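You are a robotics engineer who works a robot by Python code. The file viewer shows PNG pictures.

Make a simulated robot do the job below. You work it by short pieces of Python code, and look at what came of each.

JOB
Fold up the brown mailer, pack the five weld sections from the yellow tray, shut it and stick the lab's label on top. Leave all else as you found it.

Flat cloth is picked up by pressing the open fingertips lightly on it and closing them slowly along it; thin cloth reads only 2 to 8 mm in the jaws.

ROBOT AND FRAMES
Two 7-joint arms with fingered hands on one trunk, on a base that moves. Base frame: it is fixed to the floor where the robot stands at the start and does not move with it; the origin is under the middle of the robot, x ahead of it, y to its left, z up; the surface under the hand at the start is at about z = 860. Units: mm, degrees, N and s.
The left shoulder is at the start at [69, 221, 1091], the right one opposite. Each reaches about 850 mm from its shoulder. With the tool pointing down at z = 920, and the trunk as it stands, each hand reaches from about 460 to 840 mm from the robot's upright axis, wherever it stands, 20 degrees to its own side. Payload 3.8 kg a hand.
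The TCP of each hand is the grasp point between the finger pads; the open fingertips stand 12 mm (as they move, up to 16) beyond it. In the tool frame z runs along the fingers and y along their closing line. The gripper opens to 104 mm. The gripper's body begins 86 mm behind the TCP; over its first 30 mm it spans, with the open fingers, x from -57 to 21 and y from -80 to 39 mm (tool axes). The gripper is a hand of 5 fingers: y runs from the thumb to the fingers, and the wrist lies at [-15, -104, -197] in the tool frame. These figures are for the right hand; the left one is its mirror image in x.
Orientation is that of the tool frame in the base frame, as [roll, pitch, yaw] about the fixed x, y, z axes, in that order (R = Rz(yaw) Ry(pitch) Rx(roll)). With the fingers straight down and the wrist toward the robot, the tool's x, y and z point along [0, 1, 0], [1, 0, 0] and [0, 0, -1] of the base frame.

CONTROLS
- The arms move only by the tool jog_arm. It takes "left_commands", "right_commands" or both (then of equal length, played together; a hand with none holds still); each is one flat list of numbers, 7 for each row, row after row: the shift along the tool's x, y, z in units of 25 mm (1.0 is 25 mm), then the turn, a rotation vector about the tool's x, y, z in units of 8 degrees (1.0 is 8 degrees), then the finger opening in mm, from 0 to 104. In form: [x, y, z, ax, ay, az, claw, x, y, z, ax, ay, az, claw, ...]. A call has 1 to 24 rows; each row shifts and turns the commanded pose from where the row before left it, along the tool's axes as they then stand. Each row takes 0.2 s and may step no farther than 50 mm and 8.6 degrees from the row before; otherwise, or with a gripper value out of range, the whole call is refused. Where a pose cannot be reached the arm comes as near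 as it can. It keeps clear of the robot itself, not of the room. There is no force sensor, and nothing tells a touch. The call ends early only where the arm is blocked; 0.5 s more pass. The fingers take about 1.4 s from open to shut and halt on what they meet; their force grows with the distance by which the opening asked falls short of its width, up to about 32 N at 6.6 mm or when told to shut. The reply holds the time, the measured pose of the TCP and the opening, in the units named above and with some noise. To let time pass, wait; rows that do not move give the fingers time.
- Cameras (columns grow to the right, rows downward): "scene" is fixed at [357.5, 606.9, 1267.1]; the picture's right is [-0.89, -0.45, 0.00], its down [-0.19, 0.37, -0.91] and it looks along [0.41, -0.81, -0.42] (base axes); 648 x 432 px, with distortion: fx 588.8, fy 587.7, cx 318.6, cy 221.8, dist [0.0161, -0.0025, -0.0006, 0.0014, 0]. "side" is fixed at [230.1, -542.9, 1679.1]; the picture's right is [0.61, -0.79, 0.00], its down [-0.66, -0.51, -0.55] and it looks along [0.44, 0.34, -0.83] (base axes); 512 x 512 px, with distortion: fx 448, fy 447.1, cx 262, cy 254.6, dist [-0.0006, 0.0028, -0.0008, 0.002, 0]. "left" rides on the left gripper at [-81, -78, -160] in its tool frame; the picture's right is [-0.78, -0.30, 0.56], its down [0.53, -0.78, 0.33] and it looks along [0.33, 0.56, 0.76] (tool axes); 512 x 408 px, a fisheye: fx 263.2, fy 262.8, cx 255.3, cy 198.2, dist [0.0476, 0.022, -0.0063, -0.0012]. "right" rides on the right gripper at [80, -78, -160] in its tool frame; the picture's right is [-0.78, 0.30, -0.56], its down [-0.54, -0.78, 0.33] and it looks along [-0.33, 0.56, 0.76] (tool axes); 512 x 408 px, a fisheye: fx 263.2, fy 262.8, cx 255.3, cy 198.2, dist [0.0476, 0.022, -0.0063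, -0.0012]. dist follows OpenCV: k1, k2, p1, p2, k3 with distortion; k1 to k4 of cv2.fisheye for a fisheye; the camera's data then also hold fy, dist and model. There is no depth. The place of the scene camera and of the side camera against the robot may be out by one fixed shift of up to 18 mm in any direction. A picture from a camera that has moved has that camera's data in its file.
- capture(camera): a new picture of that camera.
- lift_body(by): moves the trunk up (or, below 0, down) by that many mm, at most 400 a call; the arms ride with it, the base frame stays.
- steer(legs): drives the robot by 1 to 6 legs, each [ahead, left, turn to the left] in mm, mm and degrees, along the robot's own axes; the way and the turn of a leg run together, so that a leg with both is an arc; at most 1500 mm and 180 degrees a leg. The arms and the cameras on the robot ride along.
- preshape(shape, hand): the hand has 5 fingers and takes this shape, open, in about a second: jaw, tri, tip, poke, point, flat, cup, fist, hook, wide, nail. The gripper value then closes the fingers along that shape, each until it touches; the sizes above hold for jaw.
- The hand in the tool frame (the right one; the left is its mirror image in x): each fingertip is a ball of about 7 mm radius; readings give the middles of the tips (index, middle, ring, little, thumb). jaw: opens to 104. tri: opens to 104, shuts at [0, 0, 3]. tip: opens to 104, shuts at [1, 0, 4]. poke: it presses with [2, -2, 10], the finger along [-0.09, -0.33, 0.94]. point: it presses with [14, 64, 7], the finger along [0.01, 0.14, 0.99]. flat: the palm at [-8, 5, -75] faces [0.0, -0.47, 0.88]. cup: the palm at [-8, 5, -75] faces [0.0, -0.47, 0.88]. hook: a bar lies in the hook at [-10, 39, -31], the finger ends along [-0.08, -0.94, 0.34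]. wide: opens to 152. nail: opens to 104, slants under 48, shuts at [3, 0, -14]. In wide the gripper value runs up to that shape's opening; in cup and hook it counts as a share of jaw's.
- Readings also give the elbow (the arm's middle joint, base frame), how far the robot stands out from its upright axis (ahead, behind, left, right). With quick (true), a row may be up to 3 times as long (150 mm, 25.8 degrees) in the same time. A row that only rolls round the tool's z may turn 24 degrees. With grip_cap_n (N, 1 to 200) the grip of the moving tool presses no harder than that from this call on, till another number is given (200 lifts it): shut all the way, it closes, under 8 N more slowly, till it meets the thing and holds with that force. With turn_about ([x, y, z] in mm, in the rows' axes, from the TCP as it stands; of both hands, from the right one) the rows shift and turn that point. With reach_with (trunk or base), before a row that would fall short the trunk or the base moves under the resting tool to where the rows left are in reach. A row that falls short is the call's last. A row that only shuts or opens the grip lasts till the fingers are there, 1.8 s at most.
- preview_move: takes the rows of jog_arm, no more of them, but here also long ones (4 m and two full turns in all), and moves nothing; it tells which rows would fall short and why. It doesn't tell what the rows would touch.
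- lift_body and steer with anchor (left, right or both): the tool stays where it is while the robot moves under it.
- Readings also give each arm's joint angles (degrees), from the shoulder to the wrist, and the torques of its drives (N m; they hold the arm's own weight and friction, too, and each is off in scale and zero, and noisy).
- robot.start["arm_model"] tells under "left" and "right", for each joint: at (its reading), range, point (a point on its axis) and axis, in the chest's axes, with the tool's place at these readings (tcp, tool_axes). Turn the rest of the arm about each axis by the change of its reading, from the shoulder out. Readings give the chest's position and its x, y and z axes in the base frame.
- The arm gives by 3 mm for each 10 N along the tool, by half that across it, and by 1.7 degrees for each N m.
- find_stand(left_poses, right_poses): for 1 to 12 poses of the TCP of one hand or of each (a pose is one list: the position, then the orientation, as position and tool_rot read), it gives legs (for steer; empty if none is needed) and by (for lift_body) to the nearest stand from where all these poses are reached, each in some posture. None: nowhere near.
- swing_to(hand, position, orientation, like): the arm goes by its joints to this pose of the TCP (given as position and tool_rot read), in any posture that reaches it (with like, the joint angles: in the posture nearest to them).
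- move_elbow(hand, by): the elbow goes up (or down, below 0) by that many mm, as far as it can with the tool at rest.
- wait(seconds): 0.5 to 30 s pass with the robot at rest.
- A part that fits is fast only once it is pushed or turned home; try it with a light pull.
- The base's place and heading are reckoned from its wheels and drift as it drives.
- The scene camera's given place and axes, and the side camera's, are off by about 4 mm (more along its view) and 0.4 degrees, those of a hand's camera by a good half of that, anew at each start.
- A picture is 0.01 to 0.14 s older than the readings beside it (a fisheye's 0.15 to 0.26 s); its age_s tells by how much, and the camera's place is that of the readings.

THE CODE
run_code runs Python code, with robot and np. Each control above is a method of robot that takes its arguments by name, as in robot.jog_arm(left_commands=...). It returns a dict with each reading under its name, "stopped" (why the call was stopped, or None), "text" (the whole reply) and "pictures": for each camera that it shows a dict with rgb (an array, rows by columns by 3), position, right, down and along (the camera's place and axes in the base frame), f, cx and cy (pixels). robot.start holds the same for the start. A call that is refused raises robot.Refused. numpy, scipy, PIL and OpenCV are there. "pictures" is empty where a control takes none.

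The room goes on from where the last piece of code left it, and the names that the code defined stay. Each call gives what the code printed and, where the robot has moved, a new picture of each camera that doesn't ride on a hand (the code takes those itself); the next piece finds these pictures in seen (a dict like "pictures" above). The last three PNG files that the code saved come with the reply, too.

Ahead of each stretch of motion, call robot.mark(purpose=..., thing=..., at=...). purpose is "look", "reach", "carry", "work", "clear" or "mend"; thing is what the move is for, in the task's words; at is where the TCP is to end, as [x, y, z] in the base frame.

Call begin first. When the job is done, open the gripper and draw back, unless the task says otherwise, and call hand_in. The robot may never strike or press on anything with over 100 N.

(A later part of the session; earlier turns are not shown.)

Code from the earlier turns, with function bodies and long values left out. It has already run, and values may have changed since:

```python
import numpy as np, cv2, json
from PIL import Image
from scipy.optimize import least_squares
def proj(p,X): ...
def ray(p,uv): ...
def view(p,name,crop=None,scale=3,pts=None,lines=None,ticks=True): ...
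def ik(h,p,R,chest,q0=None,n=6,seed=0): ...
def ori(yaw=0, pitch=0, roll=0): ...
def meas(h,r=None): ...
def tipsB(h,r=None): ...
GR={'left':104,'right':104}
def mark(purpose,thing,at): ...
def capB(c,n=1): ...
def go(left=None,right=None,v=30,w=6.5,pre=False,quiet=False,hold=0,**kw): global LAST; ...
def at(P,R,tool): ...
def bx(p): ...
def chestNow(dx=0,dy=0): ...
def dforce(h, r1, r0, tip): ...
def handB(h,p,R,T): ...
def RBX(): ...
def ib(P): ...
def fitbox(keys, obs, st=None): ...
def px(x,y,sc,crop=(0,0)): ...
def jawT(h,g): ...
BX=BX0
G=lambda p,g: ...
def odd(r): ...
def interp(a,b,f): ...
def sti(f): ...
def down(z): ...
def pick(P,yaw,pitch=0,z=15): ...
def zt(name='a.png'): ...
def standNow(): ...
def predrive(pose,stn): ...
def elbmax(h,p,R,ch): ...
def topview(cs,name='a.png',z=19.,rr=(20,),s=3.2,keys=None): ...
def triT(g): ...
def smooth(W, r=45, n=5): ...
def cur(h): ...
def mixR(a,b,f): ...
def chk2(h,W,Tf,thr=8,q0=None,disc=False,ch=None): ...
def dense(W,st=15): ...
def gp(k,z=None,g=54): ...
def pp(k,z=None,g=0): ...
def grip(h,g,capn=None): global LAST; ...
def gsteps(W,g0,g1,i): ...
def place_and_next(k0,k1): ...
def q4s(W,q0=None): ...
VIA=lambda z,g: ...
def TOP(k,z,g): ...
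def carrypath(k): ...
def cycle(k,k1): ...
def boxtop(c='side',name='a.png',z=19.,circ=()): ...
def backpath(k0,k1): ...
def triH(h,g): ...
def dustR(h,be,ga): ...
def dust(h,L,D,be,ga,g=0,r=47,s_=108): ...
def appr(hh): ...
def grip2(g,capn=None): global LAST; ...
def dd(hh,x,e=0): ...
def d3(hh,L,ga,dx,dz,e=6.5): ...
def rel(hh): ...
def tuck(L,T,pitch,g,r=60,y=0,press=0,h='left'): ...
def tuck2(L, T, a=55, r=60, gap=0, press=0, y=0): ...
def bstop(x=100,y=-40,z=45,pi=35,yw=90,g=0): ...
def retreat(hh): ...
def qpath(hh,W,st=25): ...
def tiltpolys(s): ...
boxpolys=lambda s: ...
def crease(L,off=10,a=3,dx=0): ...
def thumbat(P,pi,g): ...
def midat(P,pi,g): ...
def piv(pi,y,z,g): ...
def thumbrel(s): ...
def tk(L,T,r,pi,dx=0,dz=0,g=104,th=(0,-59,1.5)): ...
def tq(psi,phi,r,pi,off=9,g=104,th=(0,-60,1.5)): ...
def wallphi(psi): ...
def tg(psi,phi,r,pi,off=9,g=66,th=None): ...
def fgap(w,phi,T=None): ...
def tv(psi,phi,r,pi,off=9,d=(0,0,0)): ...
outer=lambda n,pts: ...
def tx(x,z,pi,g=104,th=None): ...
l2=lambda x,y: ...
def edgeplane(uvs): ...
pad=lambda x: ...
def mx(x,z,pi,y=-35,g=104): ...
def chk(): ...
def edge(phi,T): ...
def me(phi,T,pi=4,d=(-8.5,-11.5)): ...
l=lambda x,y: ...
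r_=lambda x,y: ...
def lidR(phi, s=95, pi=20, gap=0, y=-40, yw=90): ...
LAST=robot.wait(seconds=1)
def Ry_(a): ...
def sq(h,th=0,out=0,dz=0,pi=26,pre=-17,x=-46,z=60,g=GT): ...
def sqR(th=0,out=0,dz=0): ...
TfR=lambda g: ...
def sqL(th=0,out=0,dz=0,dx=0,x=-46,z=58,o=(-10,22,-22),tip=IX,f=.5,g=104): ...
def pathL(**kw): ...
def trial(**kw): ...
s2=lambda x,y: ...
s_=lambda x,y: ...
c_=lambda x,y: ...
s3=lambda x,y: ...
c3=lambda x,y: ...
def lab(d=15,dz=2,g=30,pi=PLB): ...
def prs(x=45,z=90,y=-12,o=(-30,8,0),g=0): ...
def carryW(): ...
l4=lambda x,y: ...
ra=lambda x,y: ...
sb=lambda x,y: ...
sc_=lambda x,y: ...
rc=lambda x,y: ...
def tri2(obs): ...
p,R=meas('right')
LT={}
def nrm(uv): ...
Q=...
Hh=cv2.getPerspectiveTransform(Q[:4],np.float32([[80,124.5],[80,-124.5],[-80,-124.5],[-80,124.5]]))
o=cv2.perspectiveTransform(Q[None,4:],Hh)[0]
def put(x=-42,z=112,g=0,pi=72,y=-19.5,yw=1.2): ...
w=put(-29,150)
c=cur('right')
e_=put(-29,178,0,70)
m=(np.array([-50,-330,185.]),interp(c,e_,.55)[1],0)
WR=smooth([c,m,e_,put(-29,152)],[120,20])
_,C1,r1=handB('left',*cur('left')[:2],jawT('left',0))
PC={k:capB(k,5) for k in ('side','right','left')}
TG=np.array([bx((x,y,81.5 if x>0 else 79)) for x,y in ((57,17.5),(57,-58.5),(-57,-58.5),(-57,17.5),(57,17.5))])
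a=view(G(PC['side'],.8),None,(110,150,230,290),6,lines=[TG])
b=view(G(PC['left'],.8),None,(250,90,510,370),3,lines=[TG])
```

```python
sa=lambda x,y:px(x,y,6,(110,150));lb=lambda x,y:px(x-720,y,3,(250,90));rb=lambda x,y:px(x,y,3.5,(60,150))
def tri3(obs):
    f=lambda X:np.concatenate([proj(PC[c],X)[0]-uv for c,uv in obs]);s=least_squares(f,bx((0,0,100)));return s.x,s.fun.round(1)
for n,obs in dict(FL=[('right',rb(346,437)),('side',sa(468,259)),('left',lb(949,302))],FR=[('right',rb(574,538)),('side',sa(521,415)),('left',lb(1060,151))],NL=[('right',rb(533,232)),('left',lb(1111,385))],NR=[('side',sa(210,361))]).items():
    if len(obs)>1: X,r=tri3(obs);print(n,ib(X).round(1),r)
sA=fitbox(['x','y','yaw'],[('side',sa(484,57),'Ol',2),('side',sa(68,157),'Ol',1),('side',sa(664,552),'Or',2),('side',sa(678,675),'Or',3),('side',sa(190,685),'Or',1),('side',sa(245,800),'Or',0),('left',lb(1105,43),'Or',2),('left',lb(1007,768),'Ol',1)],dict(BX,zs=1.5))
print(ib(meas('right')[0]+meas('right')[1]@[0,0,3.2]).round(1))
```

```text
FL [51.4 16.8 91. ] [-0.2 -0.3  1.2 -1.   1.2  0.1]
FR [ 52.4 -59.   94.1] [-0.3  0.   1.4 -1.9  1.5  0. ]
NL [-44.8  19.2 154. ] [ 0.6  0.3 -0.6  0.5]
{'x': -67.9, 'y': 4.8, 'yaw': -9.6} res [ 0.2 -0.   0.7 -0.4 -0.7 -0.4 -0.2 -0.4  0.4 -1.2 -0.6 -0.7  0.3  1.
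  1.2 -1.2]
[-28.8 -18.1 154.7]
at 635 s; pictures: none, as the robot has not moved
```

```python
BX.update(x=-67.9,y=4.8,yaw=-9.6)
TL=np.array(LAST['left_fingertips']);print(TL.tolist())
def lidz(x): return 82-(78.5-x)*.022
def prs(x=42,gap=0,y=-20,o=(-35,2,0)):
    R=RBX()@ori(*o);T=TL[[0,1,4]]@R.T;c=T.mean(0);p=bx((x,y,lidz(x)+7.2+gap))-[c[0],c[1],T[:,2].min()];return p,R,0
print(ib(cur('right')[0]+cur('right')[1]@[0,0,3.2]).round(1))
WR=[put(-24.5,143,y=-19.7),put(-26,138,0,71,-19.7),put(-33,128,0,68,-19.7),put(-38,118,0,66,-19.7),put(-41.5,109,0,64,-19.7)]
def hh(a,b,gr=0):
    N1,C1,r1=handB('left',a[0],a[1],TL);N2,C2,r2=handB('right',b[0],b[1],TfR(gr));D=np.linalg.norm(C1[:,None]-C2[None],axis=2)-r1[:,None]-r2[None];i,j=np.unravel_index(D.argmin(),D.shape);return round(D.min()),N1[i],N2[j]
for o in [(-35,2,0),(-45,0,0),(-35,-8,0)]:
    w=prs(o=o);e,q=ik('left',w[0],w[1],chestNow(),np.array(LAST['left_joint angles']),n=1);print(o,round(e),q.round(),hh(w,WR[-1]),[ib(w[0]+w[1]@t).round(1).tolist() for t in TL])
chk2('right',WR,TfR,10)
```

```text
[[-7.1, 2.8, 4.6], [11.4, 1.1, 3.2], [26.6, 3.8, -0.5], [41.1, 4.8, -11.6], [1.2, 7.1, -2.3]]
[-29.3 -21.  152. ]
(-35, 2, 0) 0 [ 78.  44. -71.  90.  78. -57.  -2.] (39, 'thumb1', 'index2') [[36.2, -26.9, 88.4], [45.4, -10.7, 89.7], [56.2, 0.3, 93.5], [65.1, 11.8, 104.7], [44.3, -22.4, 95.4]]
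(-45, 0, 0) 0 [ 78.  41. -69.  84.  86. -61. -18.] (43, 'thumb1', 'index2') [[35.1, -25.7, 88.4], [46.9, -11.4, 89.8], [59.6, -2.6, 93.5], [70.6, 7.0, 104.6], [44.0, -22.9, 95.3]]
(-35, -8, 0) 0 [ 82.  37. -73.  82.  79. -68.  -3.] (45, 'thumb1', 'middle2') [[35.9, -26.6, 88.4], [45.2, -10.6, 90.0], [56.6, 0.0, 93.3], [67.0, 10.4, 104.2], [44.9, -22.8, 94.6]]
e0 elbow y 318 [56, -2, -92, 87, 130, 99, -89] {'thumb2/L': (8.0, 4), 'thumb2/F': (8.0, 4), 'thumb2/T': (8.0, 4), 'thumb3/L': (9.0, 4), 'thumb3/F': (9.0, 4), 'thumb3/T': (9.0, 4)}
at 635 s; pictures: none, as the robot has not moved
```

```python
OP=(-30,0,-3)
def prs(x=42,gap=0,y=-20,o=None):
    R=RBX()@ori(*(o or OP));T=TL[[0,1]]@R.T;c=T.mean(0);p=bx((x,y,lidz(x)+7.2+gap))-[c[0],c[1],T[:,2].min()];return p,R,0
w=prs();print([ib(w[0]+w[1]@t).round(1).tolist() for t in TL])
cl=cur('left');b=prs(42,26);WL=[(cl[0]+(b[0]-cl[0])*np.array([fx,fy,fz]),interp(cl,b,fy)[1],0) for fx,fy,fz in ((.25,.12,.08),(.5,.3,.2),(.75,.6,.45),(.92,.86,.75),(1,1,1))]
print([hh(a,b_) for a,b_ in zip(WL,WR)])
go(left=WL,right=WR,v=22)
def lk():
    global PC
    PC={k:capB(k,4) for k in ('side','right','left')}
    TG=np.array([bx((x,y,lidz(x))) for x,y in ((57,17.3),(57,-58.7),(-57,-58.7),(-57,17.3),(57,17.3))])
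    a=view(G(PC['side'],.8),None,(110,150,230,290),6,lines=[TG]);b=view(G(PC['left'],.8),None,(180,130,460,408),3,lines=[TG])
    b=np.pad(b,((0,a.shape[0]-b.shape[0]),(0,0),(0,0)))
    Image.fromarray(np.concatenate([a,b],1)).save('a.png');view(G(PC['right'],.7),'b.png',(60,130,340,388),3.5)
lk()
```

```text
[[38.1, -28.5, 88.4], [45.9, -11.5, 88.8], [55.9, 0.4, 91.7], [64.3, 13.0, 102.1], [46.1, -23.1, 94.9]]
[(72, 'index3', 'index2'), (59, 'index3', 'index2'), (49, 'index3', 'index2'), (47, 'thumb2', 'index2'), (48, 'thumb1', 'middle2')]
left pos [-32.4 -20.9 117.5] err [ 0.1  1.3 -1.1] [-0.1 -0.3  0.1] grip 0.1 q [ 80  43 -69  89  78 -62   4] elb [-357.  264.  267.]
   tips [[-34.9, -28.3, 113.3], [-24.4, -12.9, 113.7], [-12.6, -2.8, 116.7], [-2.3, 8.2, 127.0], [-25.8, -25.2, 119.3]]
right pos [-114.8   -6.9  112. ] err [0.1 0.4 1.6] [-0.  -0.3 -0. ] grip 0.2 q [ 55  -2 -90  87 127  98 -90] elb [-364. -314.  129.]
   tips [[-109.3, 0.7, 113.4], [-111.5, -16.9, 113.3], [-178.7, -23.1, 137.1], [-186.0, -33.6, 137.3], [-116.6, -6.7, 103.5]]
at 639 s; pictures: scene, side, a.png, b.png
```

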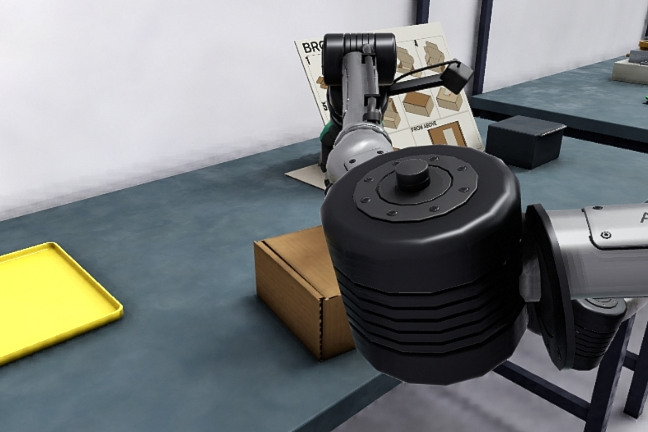

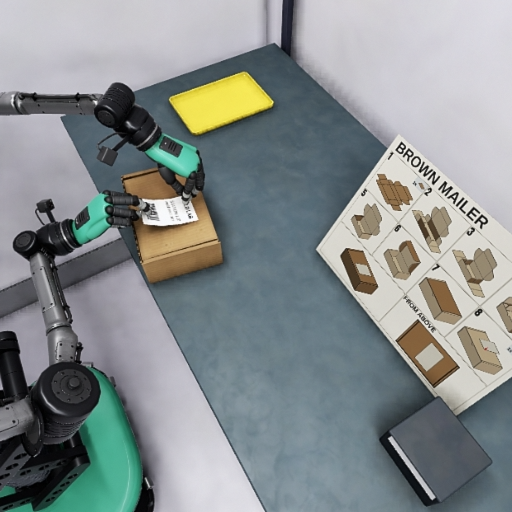

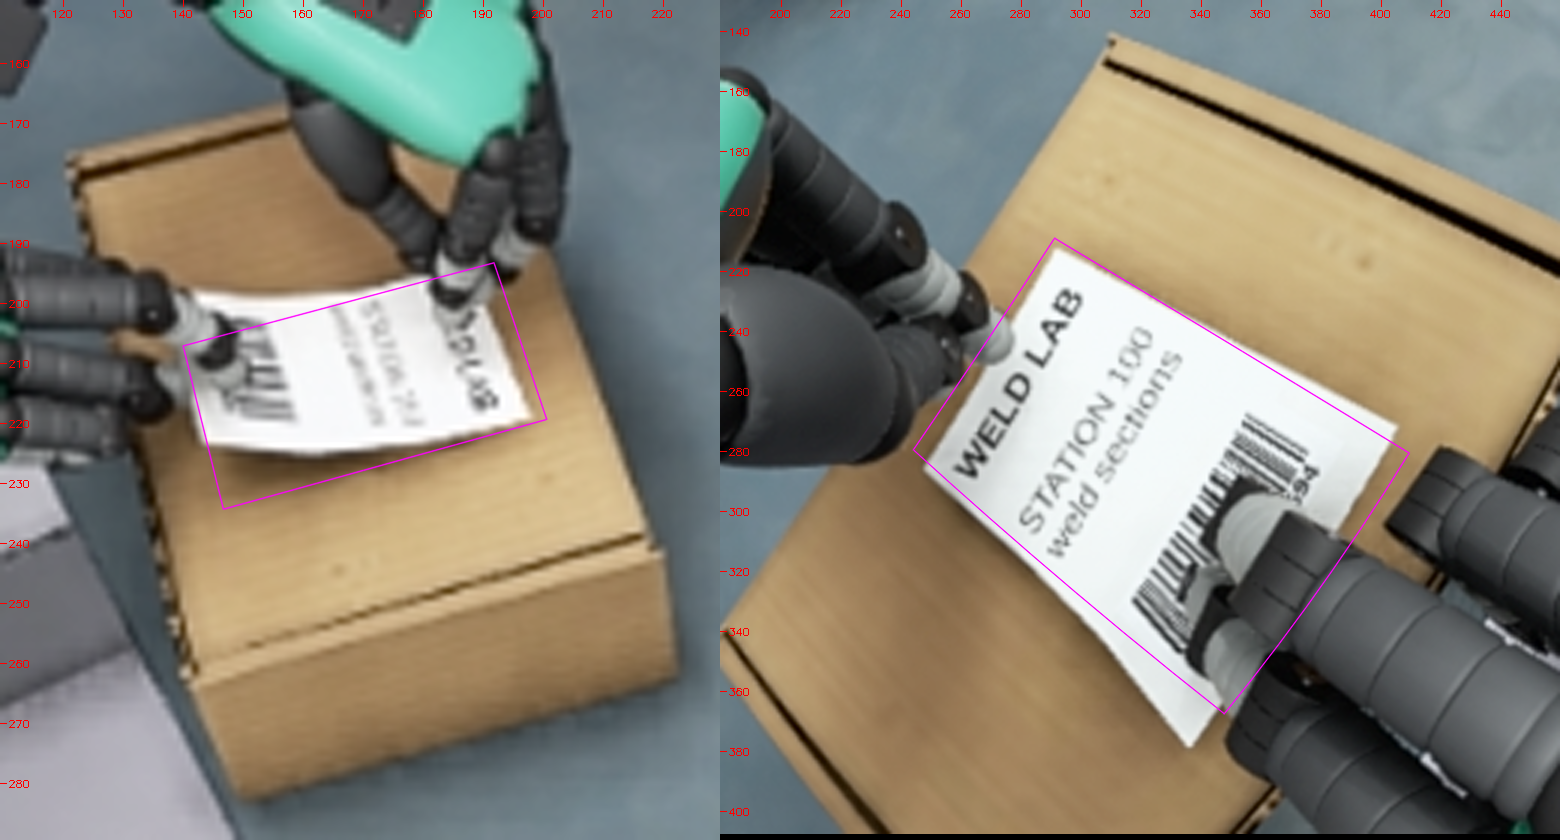

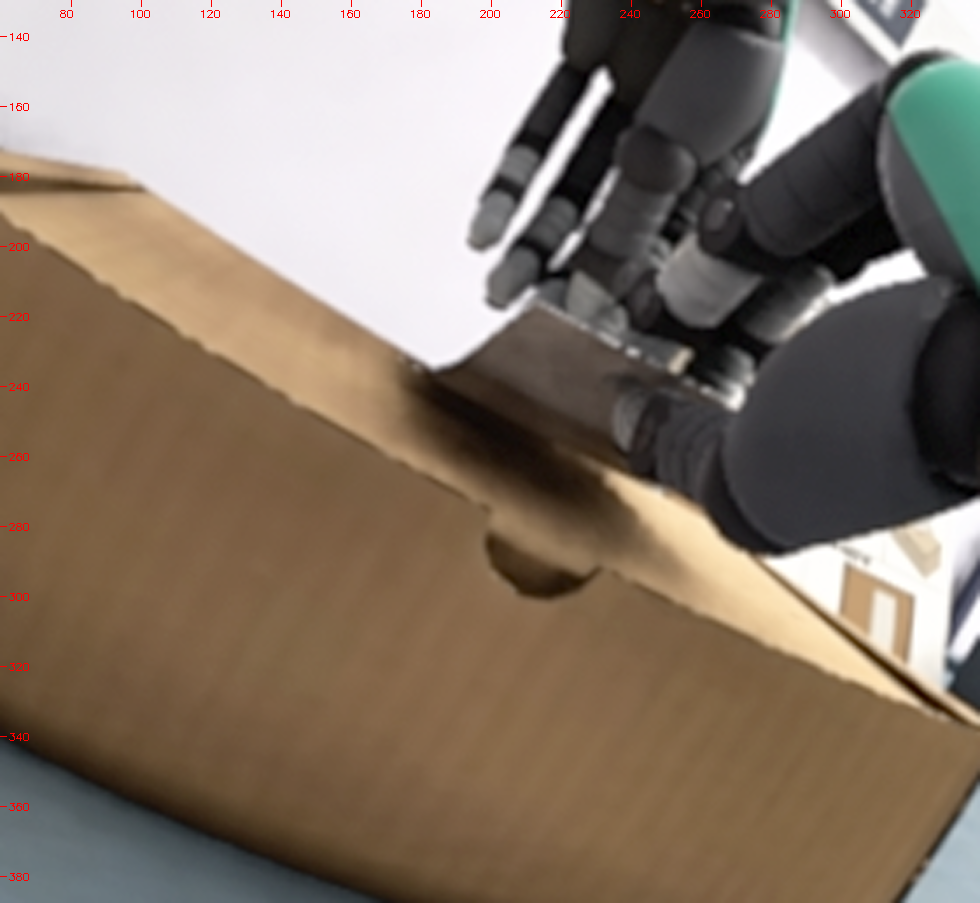

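```python
r0=LAST
mark('work',"the lab's label: press it onto the lid",prs(41,-3.5)[0])
go(left=[prs(41,12),prs(41,3),prs(41,-3.5)],right=[put(-39,109,0,64,-19.7)]*3,v=9)
print(dforce('left',LAST,r0,[2,2,4]),LAST['left_fingertips'],ib(tipsB('left')[:2]).round(1).tolist())
lk()
```

```text
left pos [-30.6 -21.1  91.1] err [2.9 0.9 2. ] [-0.2 -0.6  0. ] grip 0.1 q [ 78  43 -71  88  77 -58   3] elb [-356.  267.  260.]
   tips [[-33.1, -28.6, 86.9], [-23.3, -12.8, 87.7], [-10.7, -3.0, 90.3], [-0.5, 8.0, 100.7], [-25.2, -24.8, 91.7]]
right pos [-111.5   -6.6  111.7] err [1.  1.1 1.3] [ 0.  -0.4 -0.1] grip 0.3 q [ 54  -2 -90  86 127  97 -90] elb [-367. -318.  130.]
   tips [[-106.0, 1.0, 113.1], [-109.0, -16.9, 113.3], [-175.5, -22.7, 136.6], [-182.7, -33.2, 136.9], [-113.2, -6.4, 103.2]]
[ 0.5 -0.2 -6.1] [[-7.1, 2.8, 4.6], [11.2, 0.3, 2.9], [26.6, 3.8, -0.5], [41.1, 4.8, -11.6], [0.6, 6.5, -0.6]] [[39.9, -27.1, 86.9], [46.9, -9.9, 87.7]]
at 641 s; pictures: scene, side, a.png, b.png
```

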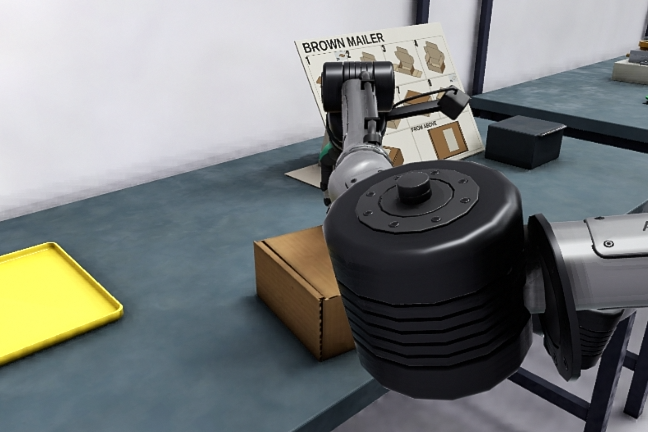

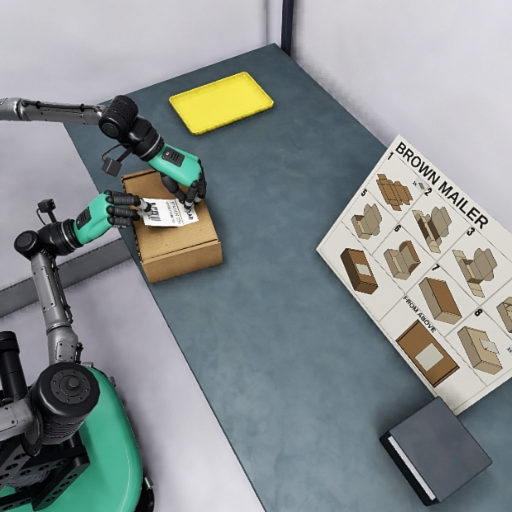

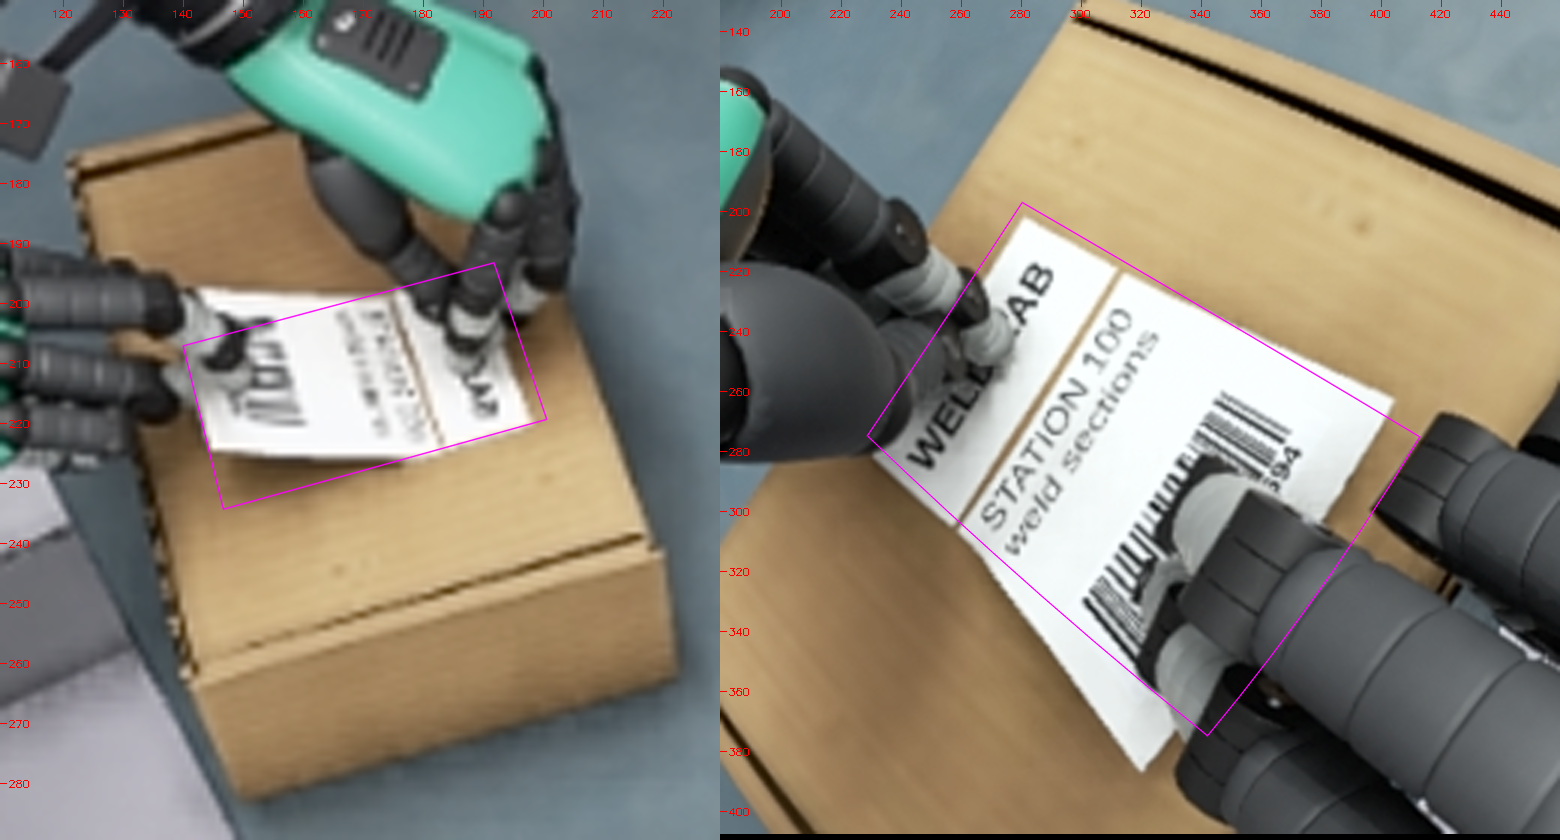

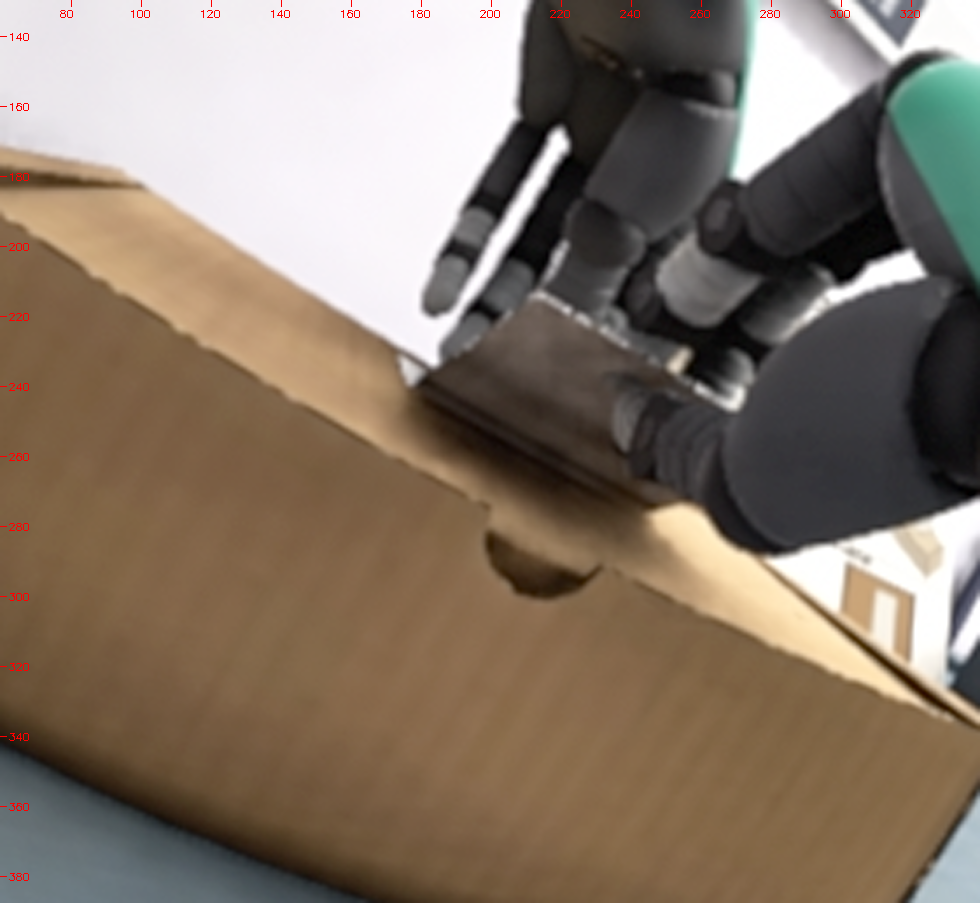

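```python
mark('clear',"the lab's label: let go of its near end",put(-110,125,16,60,-60)[0])
GR['right']=16
W=[put(-40,110,16,64,-19.7),put(-42,111,16,64,-19.7),put(-70,112,16,63,-19.7),put(-95,116,16,60,-30)]
go(right=[put(-40,110,16,64,-19.7)],v=10,hold=1,quiet=True)
go(right=W[2:],v=16)
lk()
```

```text
right pos [-170.5   -7.3  119.4] err [-1.2  1.2  1.8] [ 0.1 -0.1  0.2] grip 17.7 q [  46   -2  -86   97  121  100 -100] elb [-395. -317.   99.]
   tips [[-158.4, 0.3, 130.1], [-160.9, -17.1, 130.5], [-224.4, -25.3, 141.8], [-233.4, -34.5, 142.2], [-177.1, -6.9, 102.1]]
at 644 s; pictures: scene, side, a.png, b.png
```

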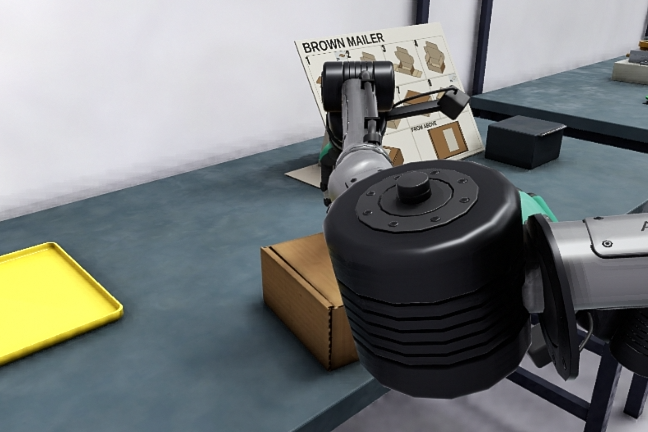

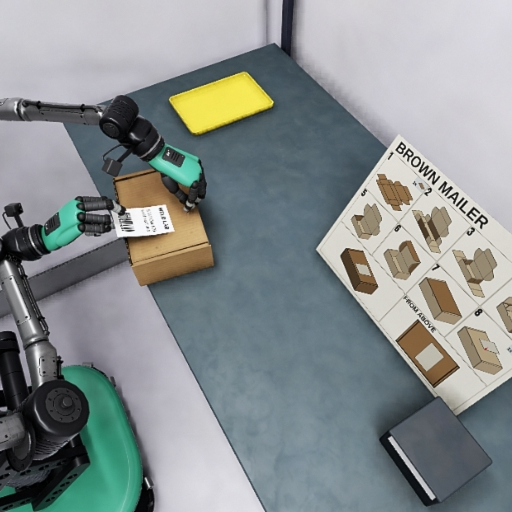

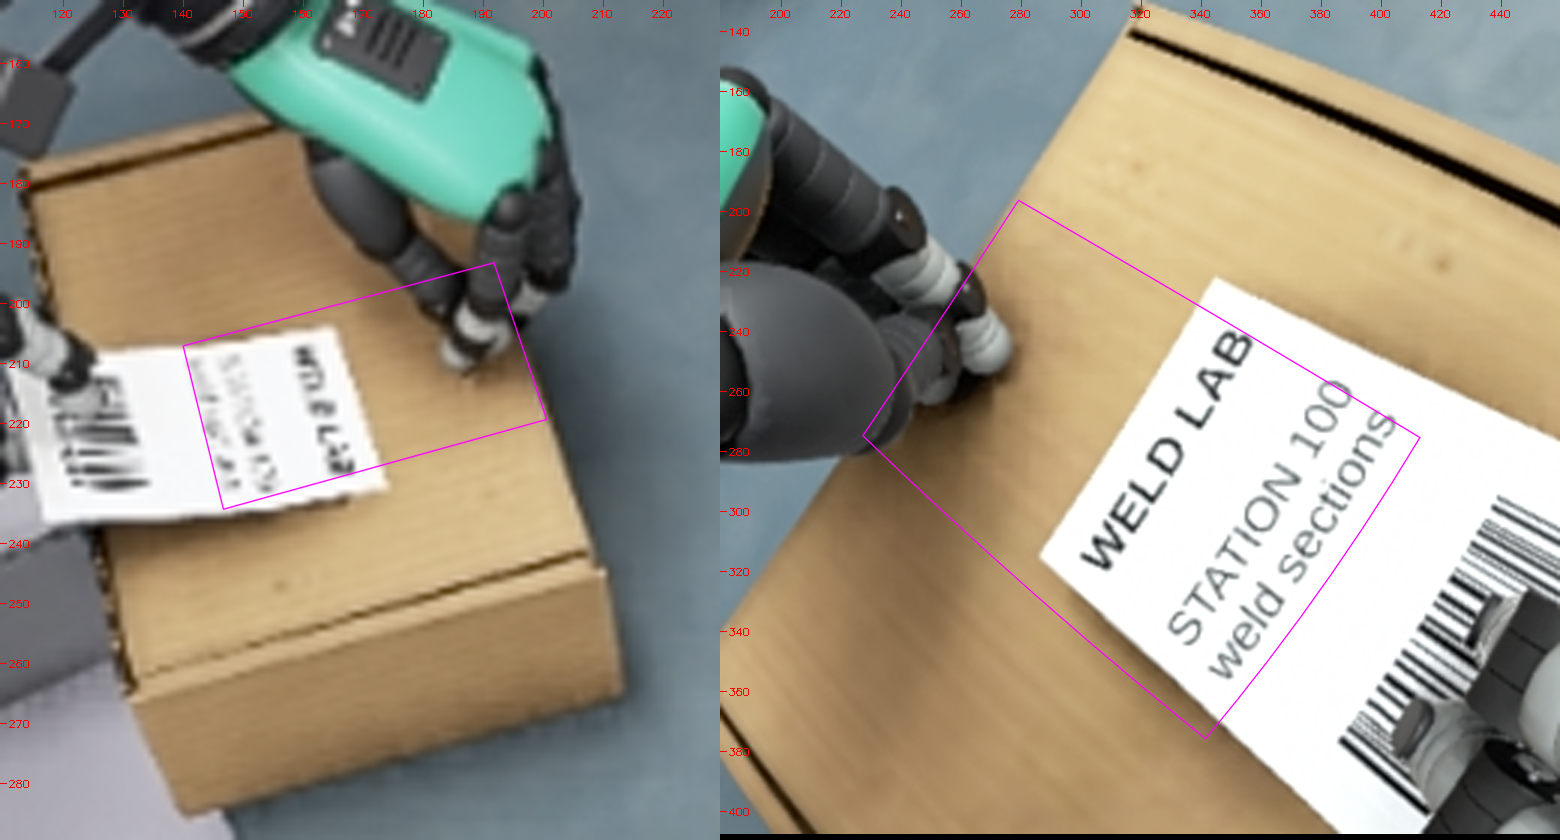

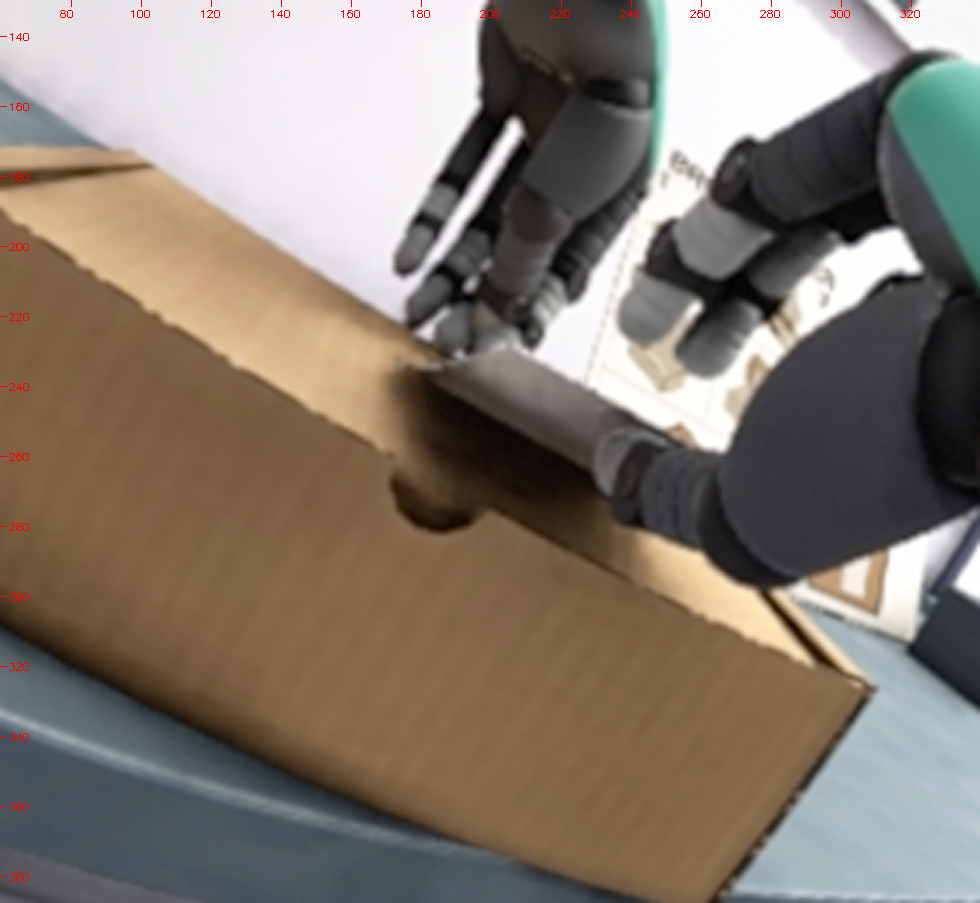

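```python
print(LAST['right_fingertips'],LAST['left_fingertips'],LAST['t']);print(LAST['text'][:1500])
PC={k:capB(k,6) for k in ('side','right','left','scene')}
view(G(PC['right'],.55),'a.png',(160,190,290,310),9)
a=view(G(PC['side'],.8),None,(90,160,230,295),6.5);b=view(G(PC['left'],.8),None,(260,120,512,408),3.05)
H=max(a.shape[0],b.shape[0]);Image.fromarray(np.concatenate([np.pad(x,((0,H-x.shape[0]),(0,0),(0,0))) for x in (a,b)],1)).save('b.png')
print(dforce('left',LAST,r0,[2,2,4]))
```

```text
[[9.3, 14.7, 4.1], [-8.3, 15.1, 3.9], [-25.5, -5.9, -55.2], [-35.9, -9.3, -62.0], [-0.6, -18.3, 2.9]] [[-5.3, -0.6, 3.4], [11.4, 0.4, 1.9], [26.6, 3.8, -0.5], [41.1, 4.8, -11.6], [1.1, 9.1, -1.8]] 643.9
t: 643.9
left_position: [627.7, -34.5, 951.5]
left_tool_rot: [179.9, 2.8, 27.7]
left_grip_width: 0.1
left_shape: jaw
left_fingertips: [[-5.3, -0.6, 3.4], [11.4, 0.4, 1.9], [26.6, 3.8, -0.5], [41.1, 4.8, -11.6], [1.1, 9.1, -1.8]]
left_joint angles: [78.0, 42.9, -70.9, 88.0, 77.3, -58.7, 3.4]
left_joint torques: [13.03, 1.38, 6.25, 1.23, -0.09, 0.12, 0.09]
left_elbow: [434.3, 354.1, 1118.6]
right_position: [504.0, 31.6, 979.4]
right_tool_rot: [119.9, -0.1, 59.1]
right_grip_width: 17.7
right_shape: tri
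right_fingertips: [[9.3, 14.7, 4.1], [-8.3, 15.1, 3.9], [-25.5, -5.9, -55.2], [-35.9, -9.3, -62.0], [-0.6, -18.3, 2.9]]
right_joint angles: [45.6, -1.5, -86.3, 97.2, 121.2, 99.6, -100.4]
right_joint torques: [10.93, -6.91, 4.82, 5.28, -1.13, -0.26, -0.02]
right_elbow: [177.5, -167.1, 958.8]
right joints allow a turn about the tool's z of: [30.0, -70.0]
trunk travel left (down, up): [-258.0, 198.0]
robot x, y, heading: [34.8, 88.5, -22.9]
stands out: [651.0, 384.0, 475.0, 336.0]
chest position: [38.8, 89.0, 1186.8]
chest axes: [[0.9175, -0.3839, -0.1042], [0.386, 0.9225, 0.0], [0.0961, -0.0402, 0.9946]]
[-0.1  0.4 -4.4]
at 647 s; pictures: a.png, b.png
```

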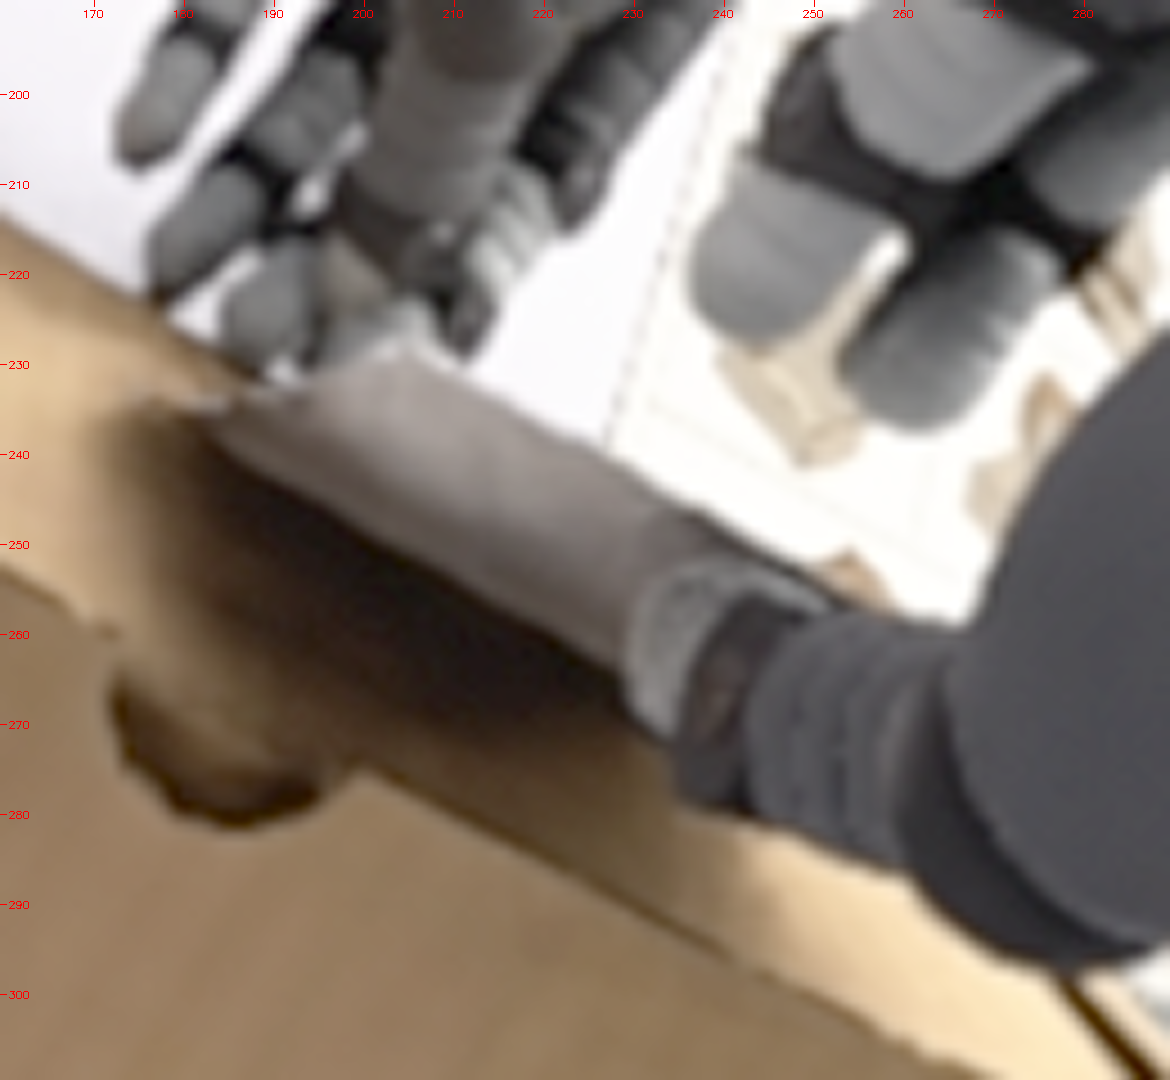

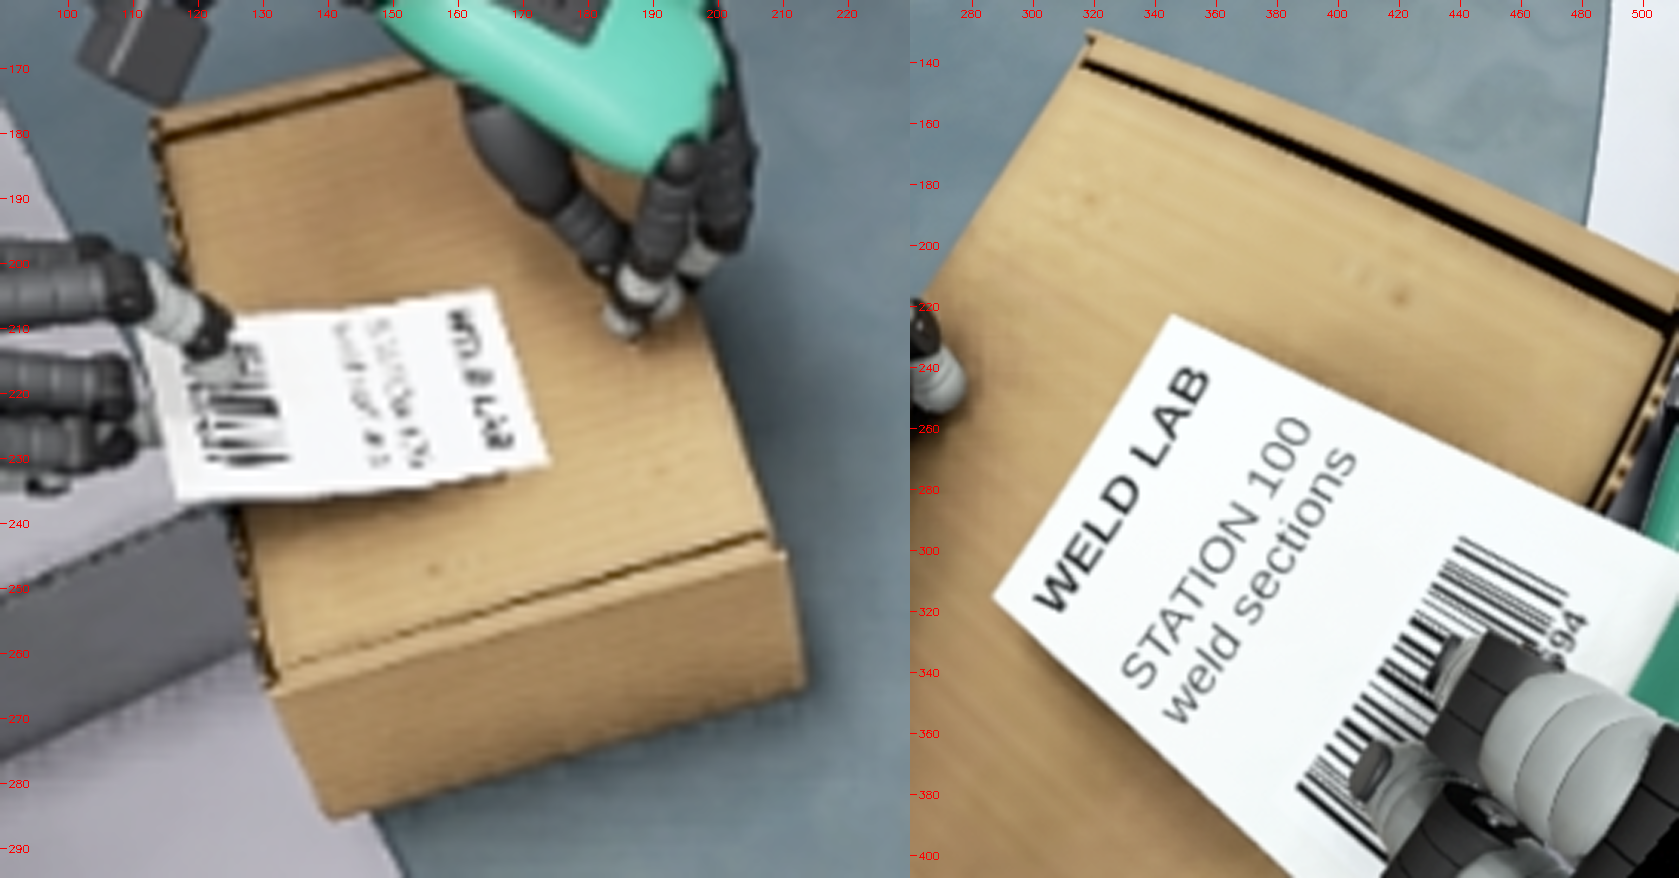

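```python
ra=lambda x,y:px(x,y,9,(160,190));sa=lambda x,y:px(x,y,6.5,(90,160));lb=lambda x,y:px(x-910,y,3.05,(260,120))
sA=fitbox(['x','y','yaw'],[('side',sa(150,117),'Ol',1),('side',sa(788,555),'Or',2),('side',sa(805,685),'Or',3),('side',sa(272,697),'Or',1),('side',sa(330,818),'Or',0),('left',lb(1092,33),'Or',2),('left',lb(1500,192),'Or',(1,2))],dict(BX,zs=1.5))
BX.update(x=sA['x'],y=sA['y'],yaw=sA['yaw'])
p,R=meas('right')
for n,obs in dict(FL=[('side',sa(492,288)),('left',lb(991,597))],FR=[('side',sa(551,465)),('left',lb(1172,313))]).items():
    X,r=tri3(obs);print(n,ib(X).round(1),r,((X-p)@R).round(1))
# near corners: on the rays, 38 mm to either side
for c,uv,xs in (('right',ra(404,350),39),('side',sa(177,500),-37)):
    d=ray(PC[c],np.array([uv]))[0];o=np.array(PC[c]['position']);t=(xs-(o-p)@R[:,0])/(d@R[:,0]);X=o+t*d;print(c,ib(X).round(1),((X-p)@R).round(1))
print(ib(tipsB('right')[[0,1,4]]).round(1).tolist(),ib(tipsB('left')[:2]).round(1).tolist())
print([ (bx(c_)[0]+178+.04*bx(c_)[1]).round(1) for c_ in ((-80,-124,0),(-80,0,0),(-80,124,0))])
```

```text
{'x': -87.5, 'y': 6.5, 'yaw': -9.6} res [ 0.4  0.4 -0.4 -0.6  0.4 -0.3  0.4 -0.9  0.4 -0.   0.7  0.4 -0.4]
FL [16.9 11.6 79.2] [ 0.5 -0.6  0.2  0. ] [ 36.6  13.6 104.4]
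FR [ 19.5 -65.1  77.5] [ 0.6 -0.6  0.3  0.1] [-40.1  12.6 105.9]
right [-95.2  11.2 112.2] [ 39.  -13.7  -9.2]
side [-92.4 -64.7 106.1] [-37.  -18.4  -5.3]
[[-68.9, -17.9, 130.1], [-68.4, -35.5, 130.5], [-86.1, -28.2, 102.1]] [[57.1, -21.7, 88.4], [66.4, -7.6, 89.0]]
[np.float64(-13.2), np.float64(12.4), np.float64(38.0)]
at 647 s; pictures: none, as the robot has not moved
```

```python
mark('mend',"the lab's label: pinch it again and lift it off the wrong place",put(-55,158)[0])
GR['right']=0
c=cur('right');print(ib(c[0]+c[1]@[0,0,3.2]).round(1))
go(left=[prs(58,10,-18)],right=[(c[0]+RBX()@[-3,0,-4],c[1],0)],v=10,hold=3,quiet=True)
print(LAST['right_fingertips'],LAST['right_grip_width'])
go(left=[prs(50,22),prs(44,30),prs(42,32)],right=[put(-72,132,0,66,-25),put(-62,148,0,70,-24),put(-54,160,0,72,-23)],v=14)
lk()
```

```text
[-75.4 -28.4 116. ]
[[8.2, -0.1, 2.5], [-8.7, 4.1, 1.9], [-25.3, -7.1, -60.2], [-35.2, -8.2, -66.9], [-0.3, -8.8, 0.3]] 3.1
left pos [-50.6 -19.1 125.1] err [1.5 1.4 0.5] [ 0.2 -0.1  0.1] grip 0.1 q [ 80  46 -69  94  78 -63   7] elb [-366.  275.  273.]
   tips [[-55.1, -24.9, 123.0], [-43.2, -10.6, 122.6], [-30.8, -1.0, 124.3], [-20.4, 10.0, 134.7], [-42.2, -24.9, 126.7]]
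right pos [-146.7   -6.4  162.7] err [0.9 0.3 1.7] [ 0.1 -0.2  0.2] grip 0.0 q [ 51  -2 -88  93 115  98 -98] elb [-376. -319.  117.]
   tips [[-142.8, 2.3, 161.7], [-145.0, -15.6, 164.7], [-211.8, -21.9, 179.1], [-219.3, -34.0, 179.4], [-147.9, -6.6, 152.6]]
at 650 s; pictures: scene, side, a.png, b.png
```

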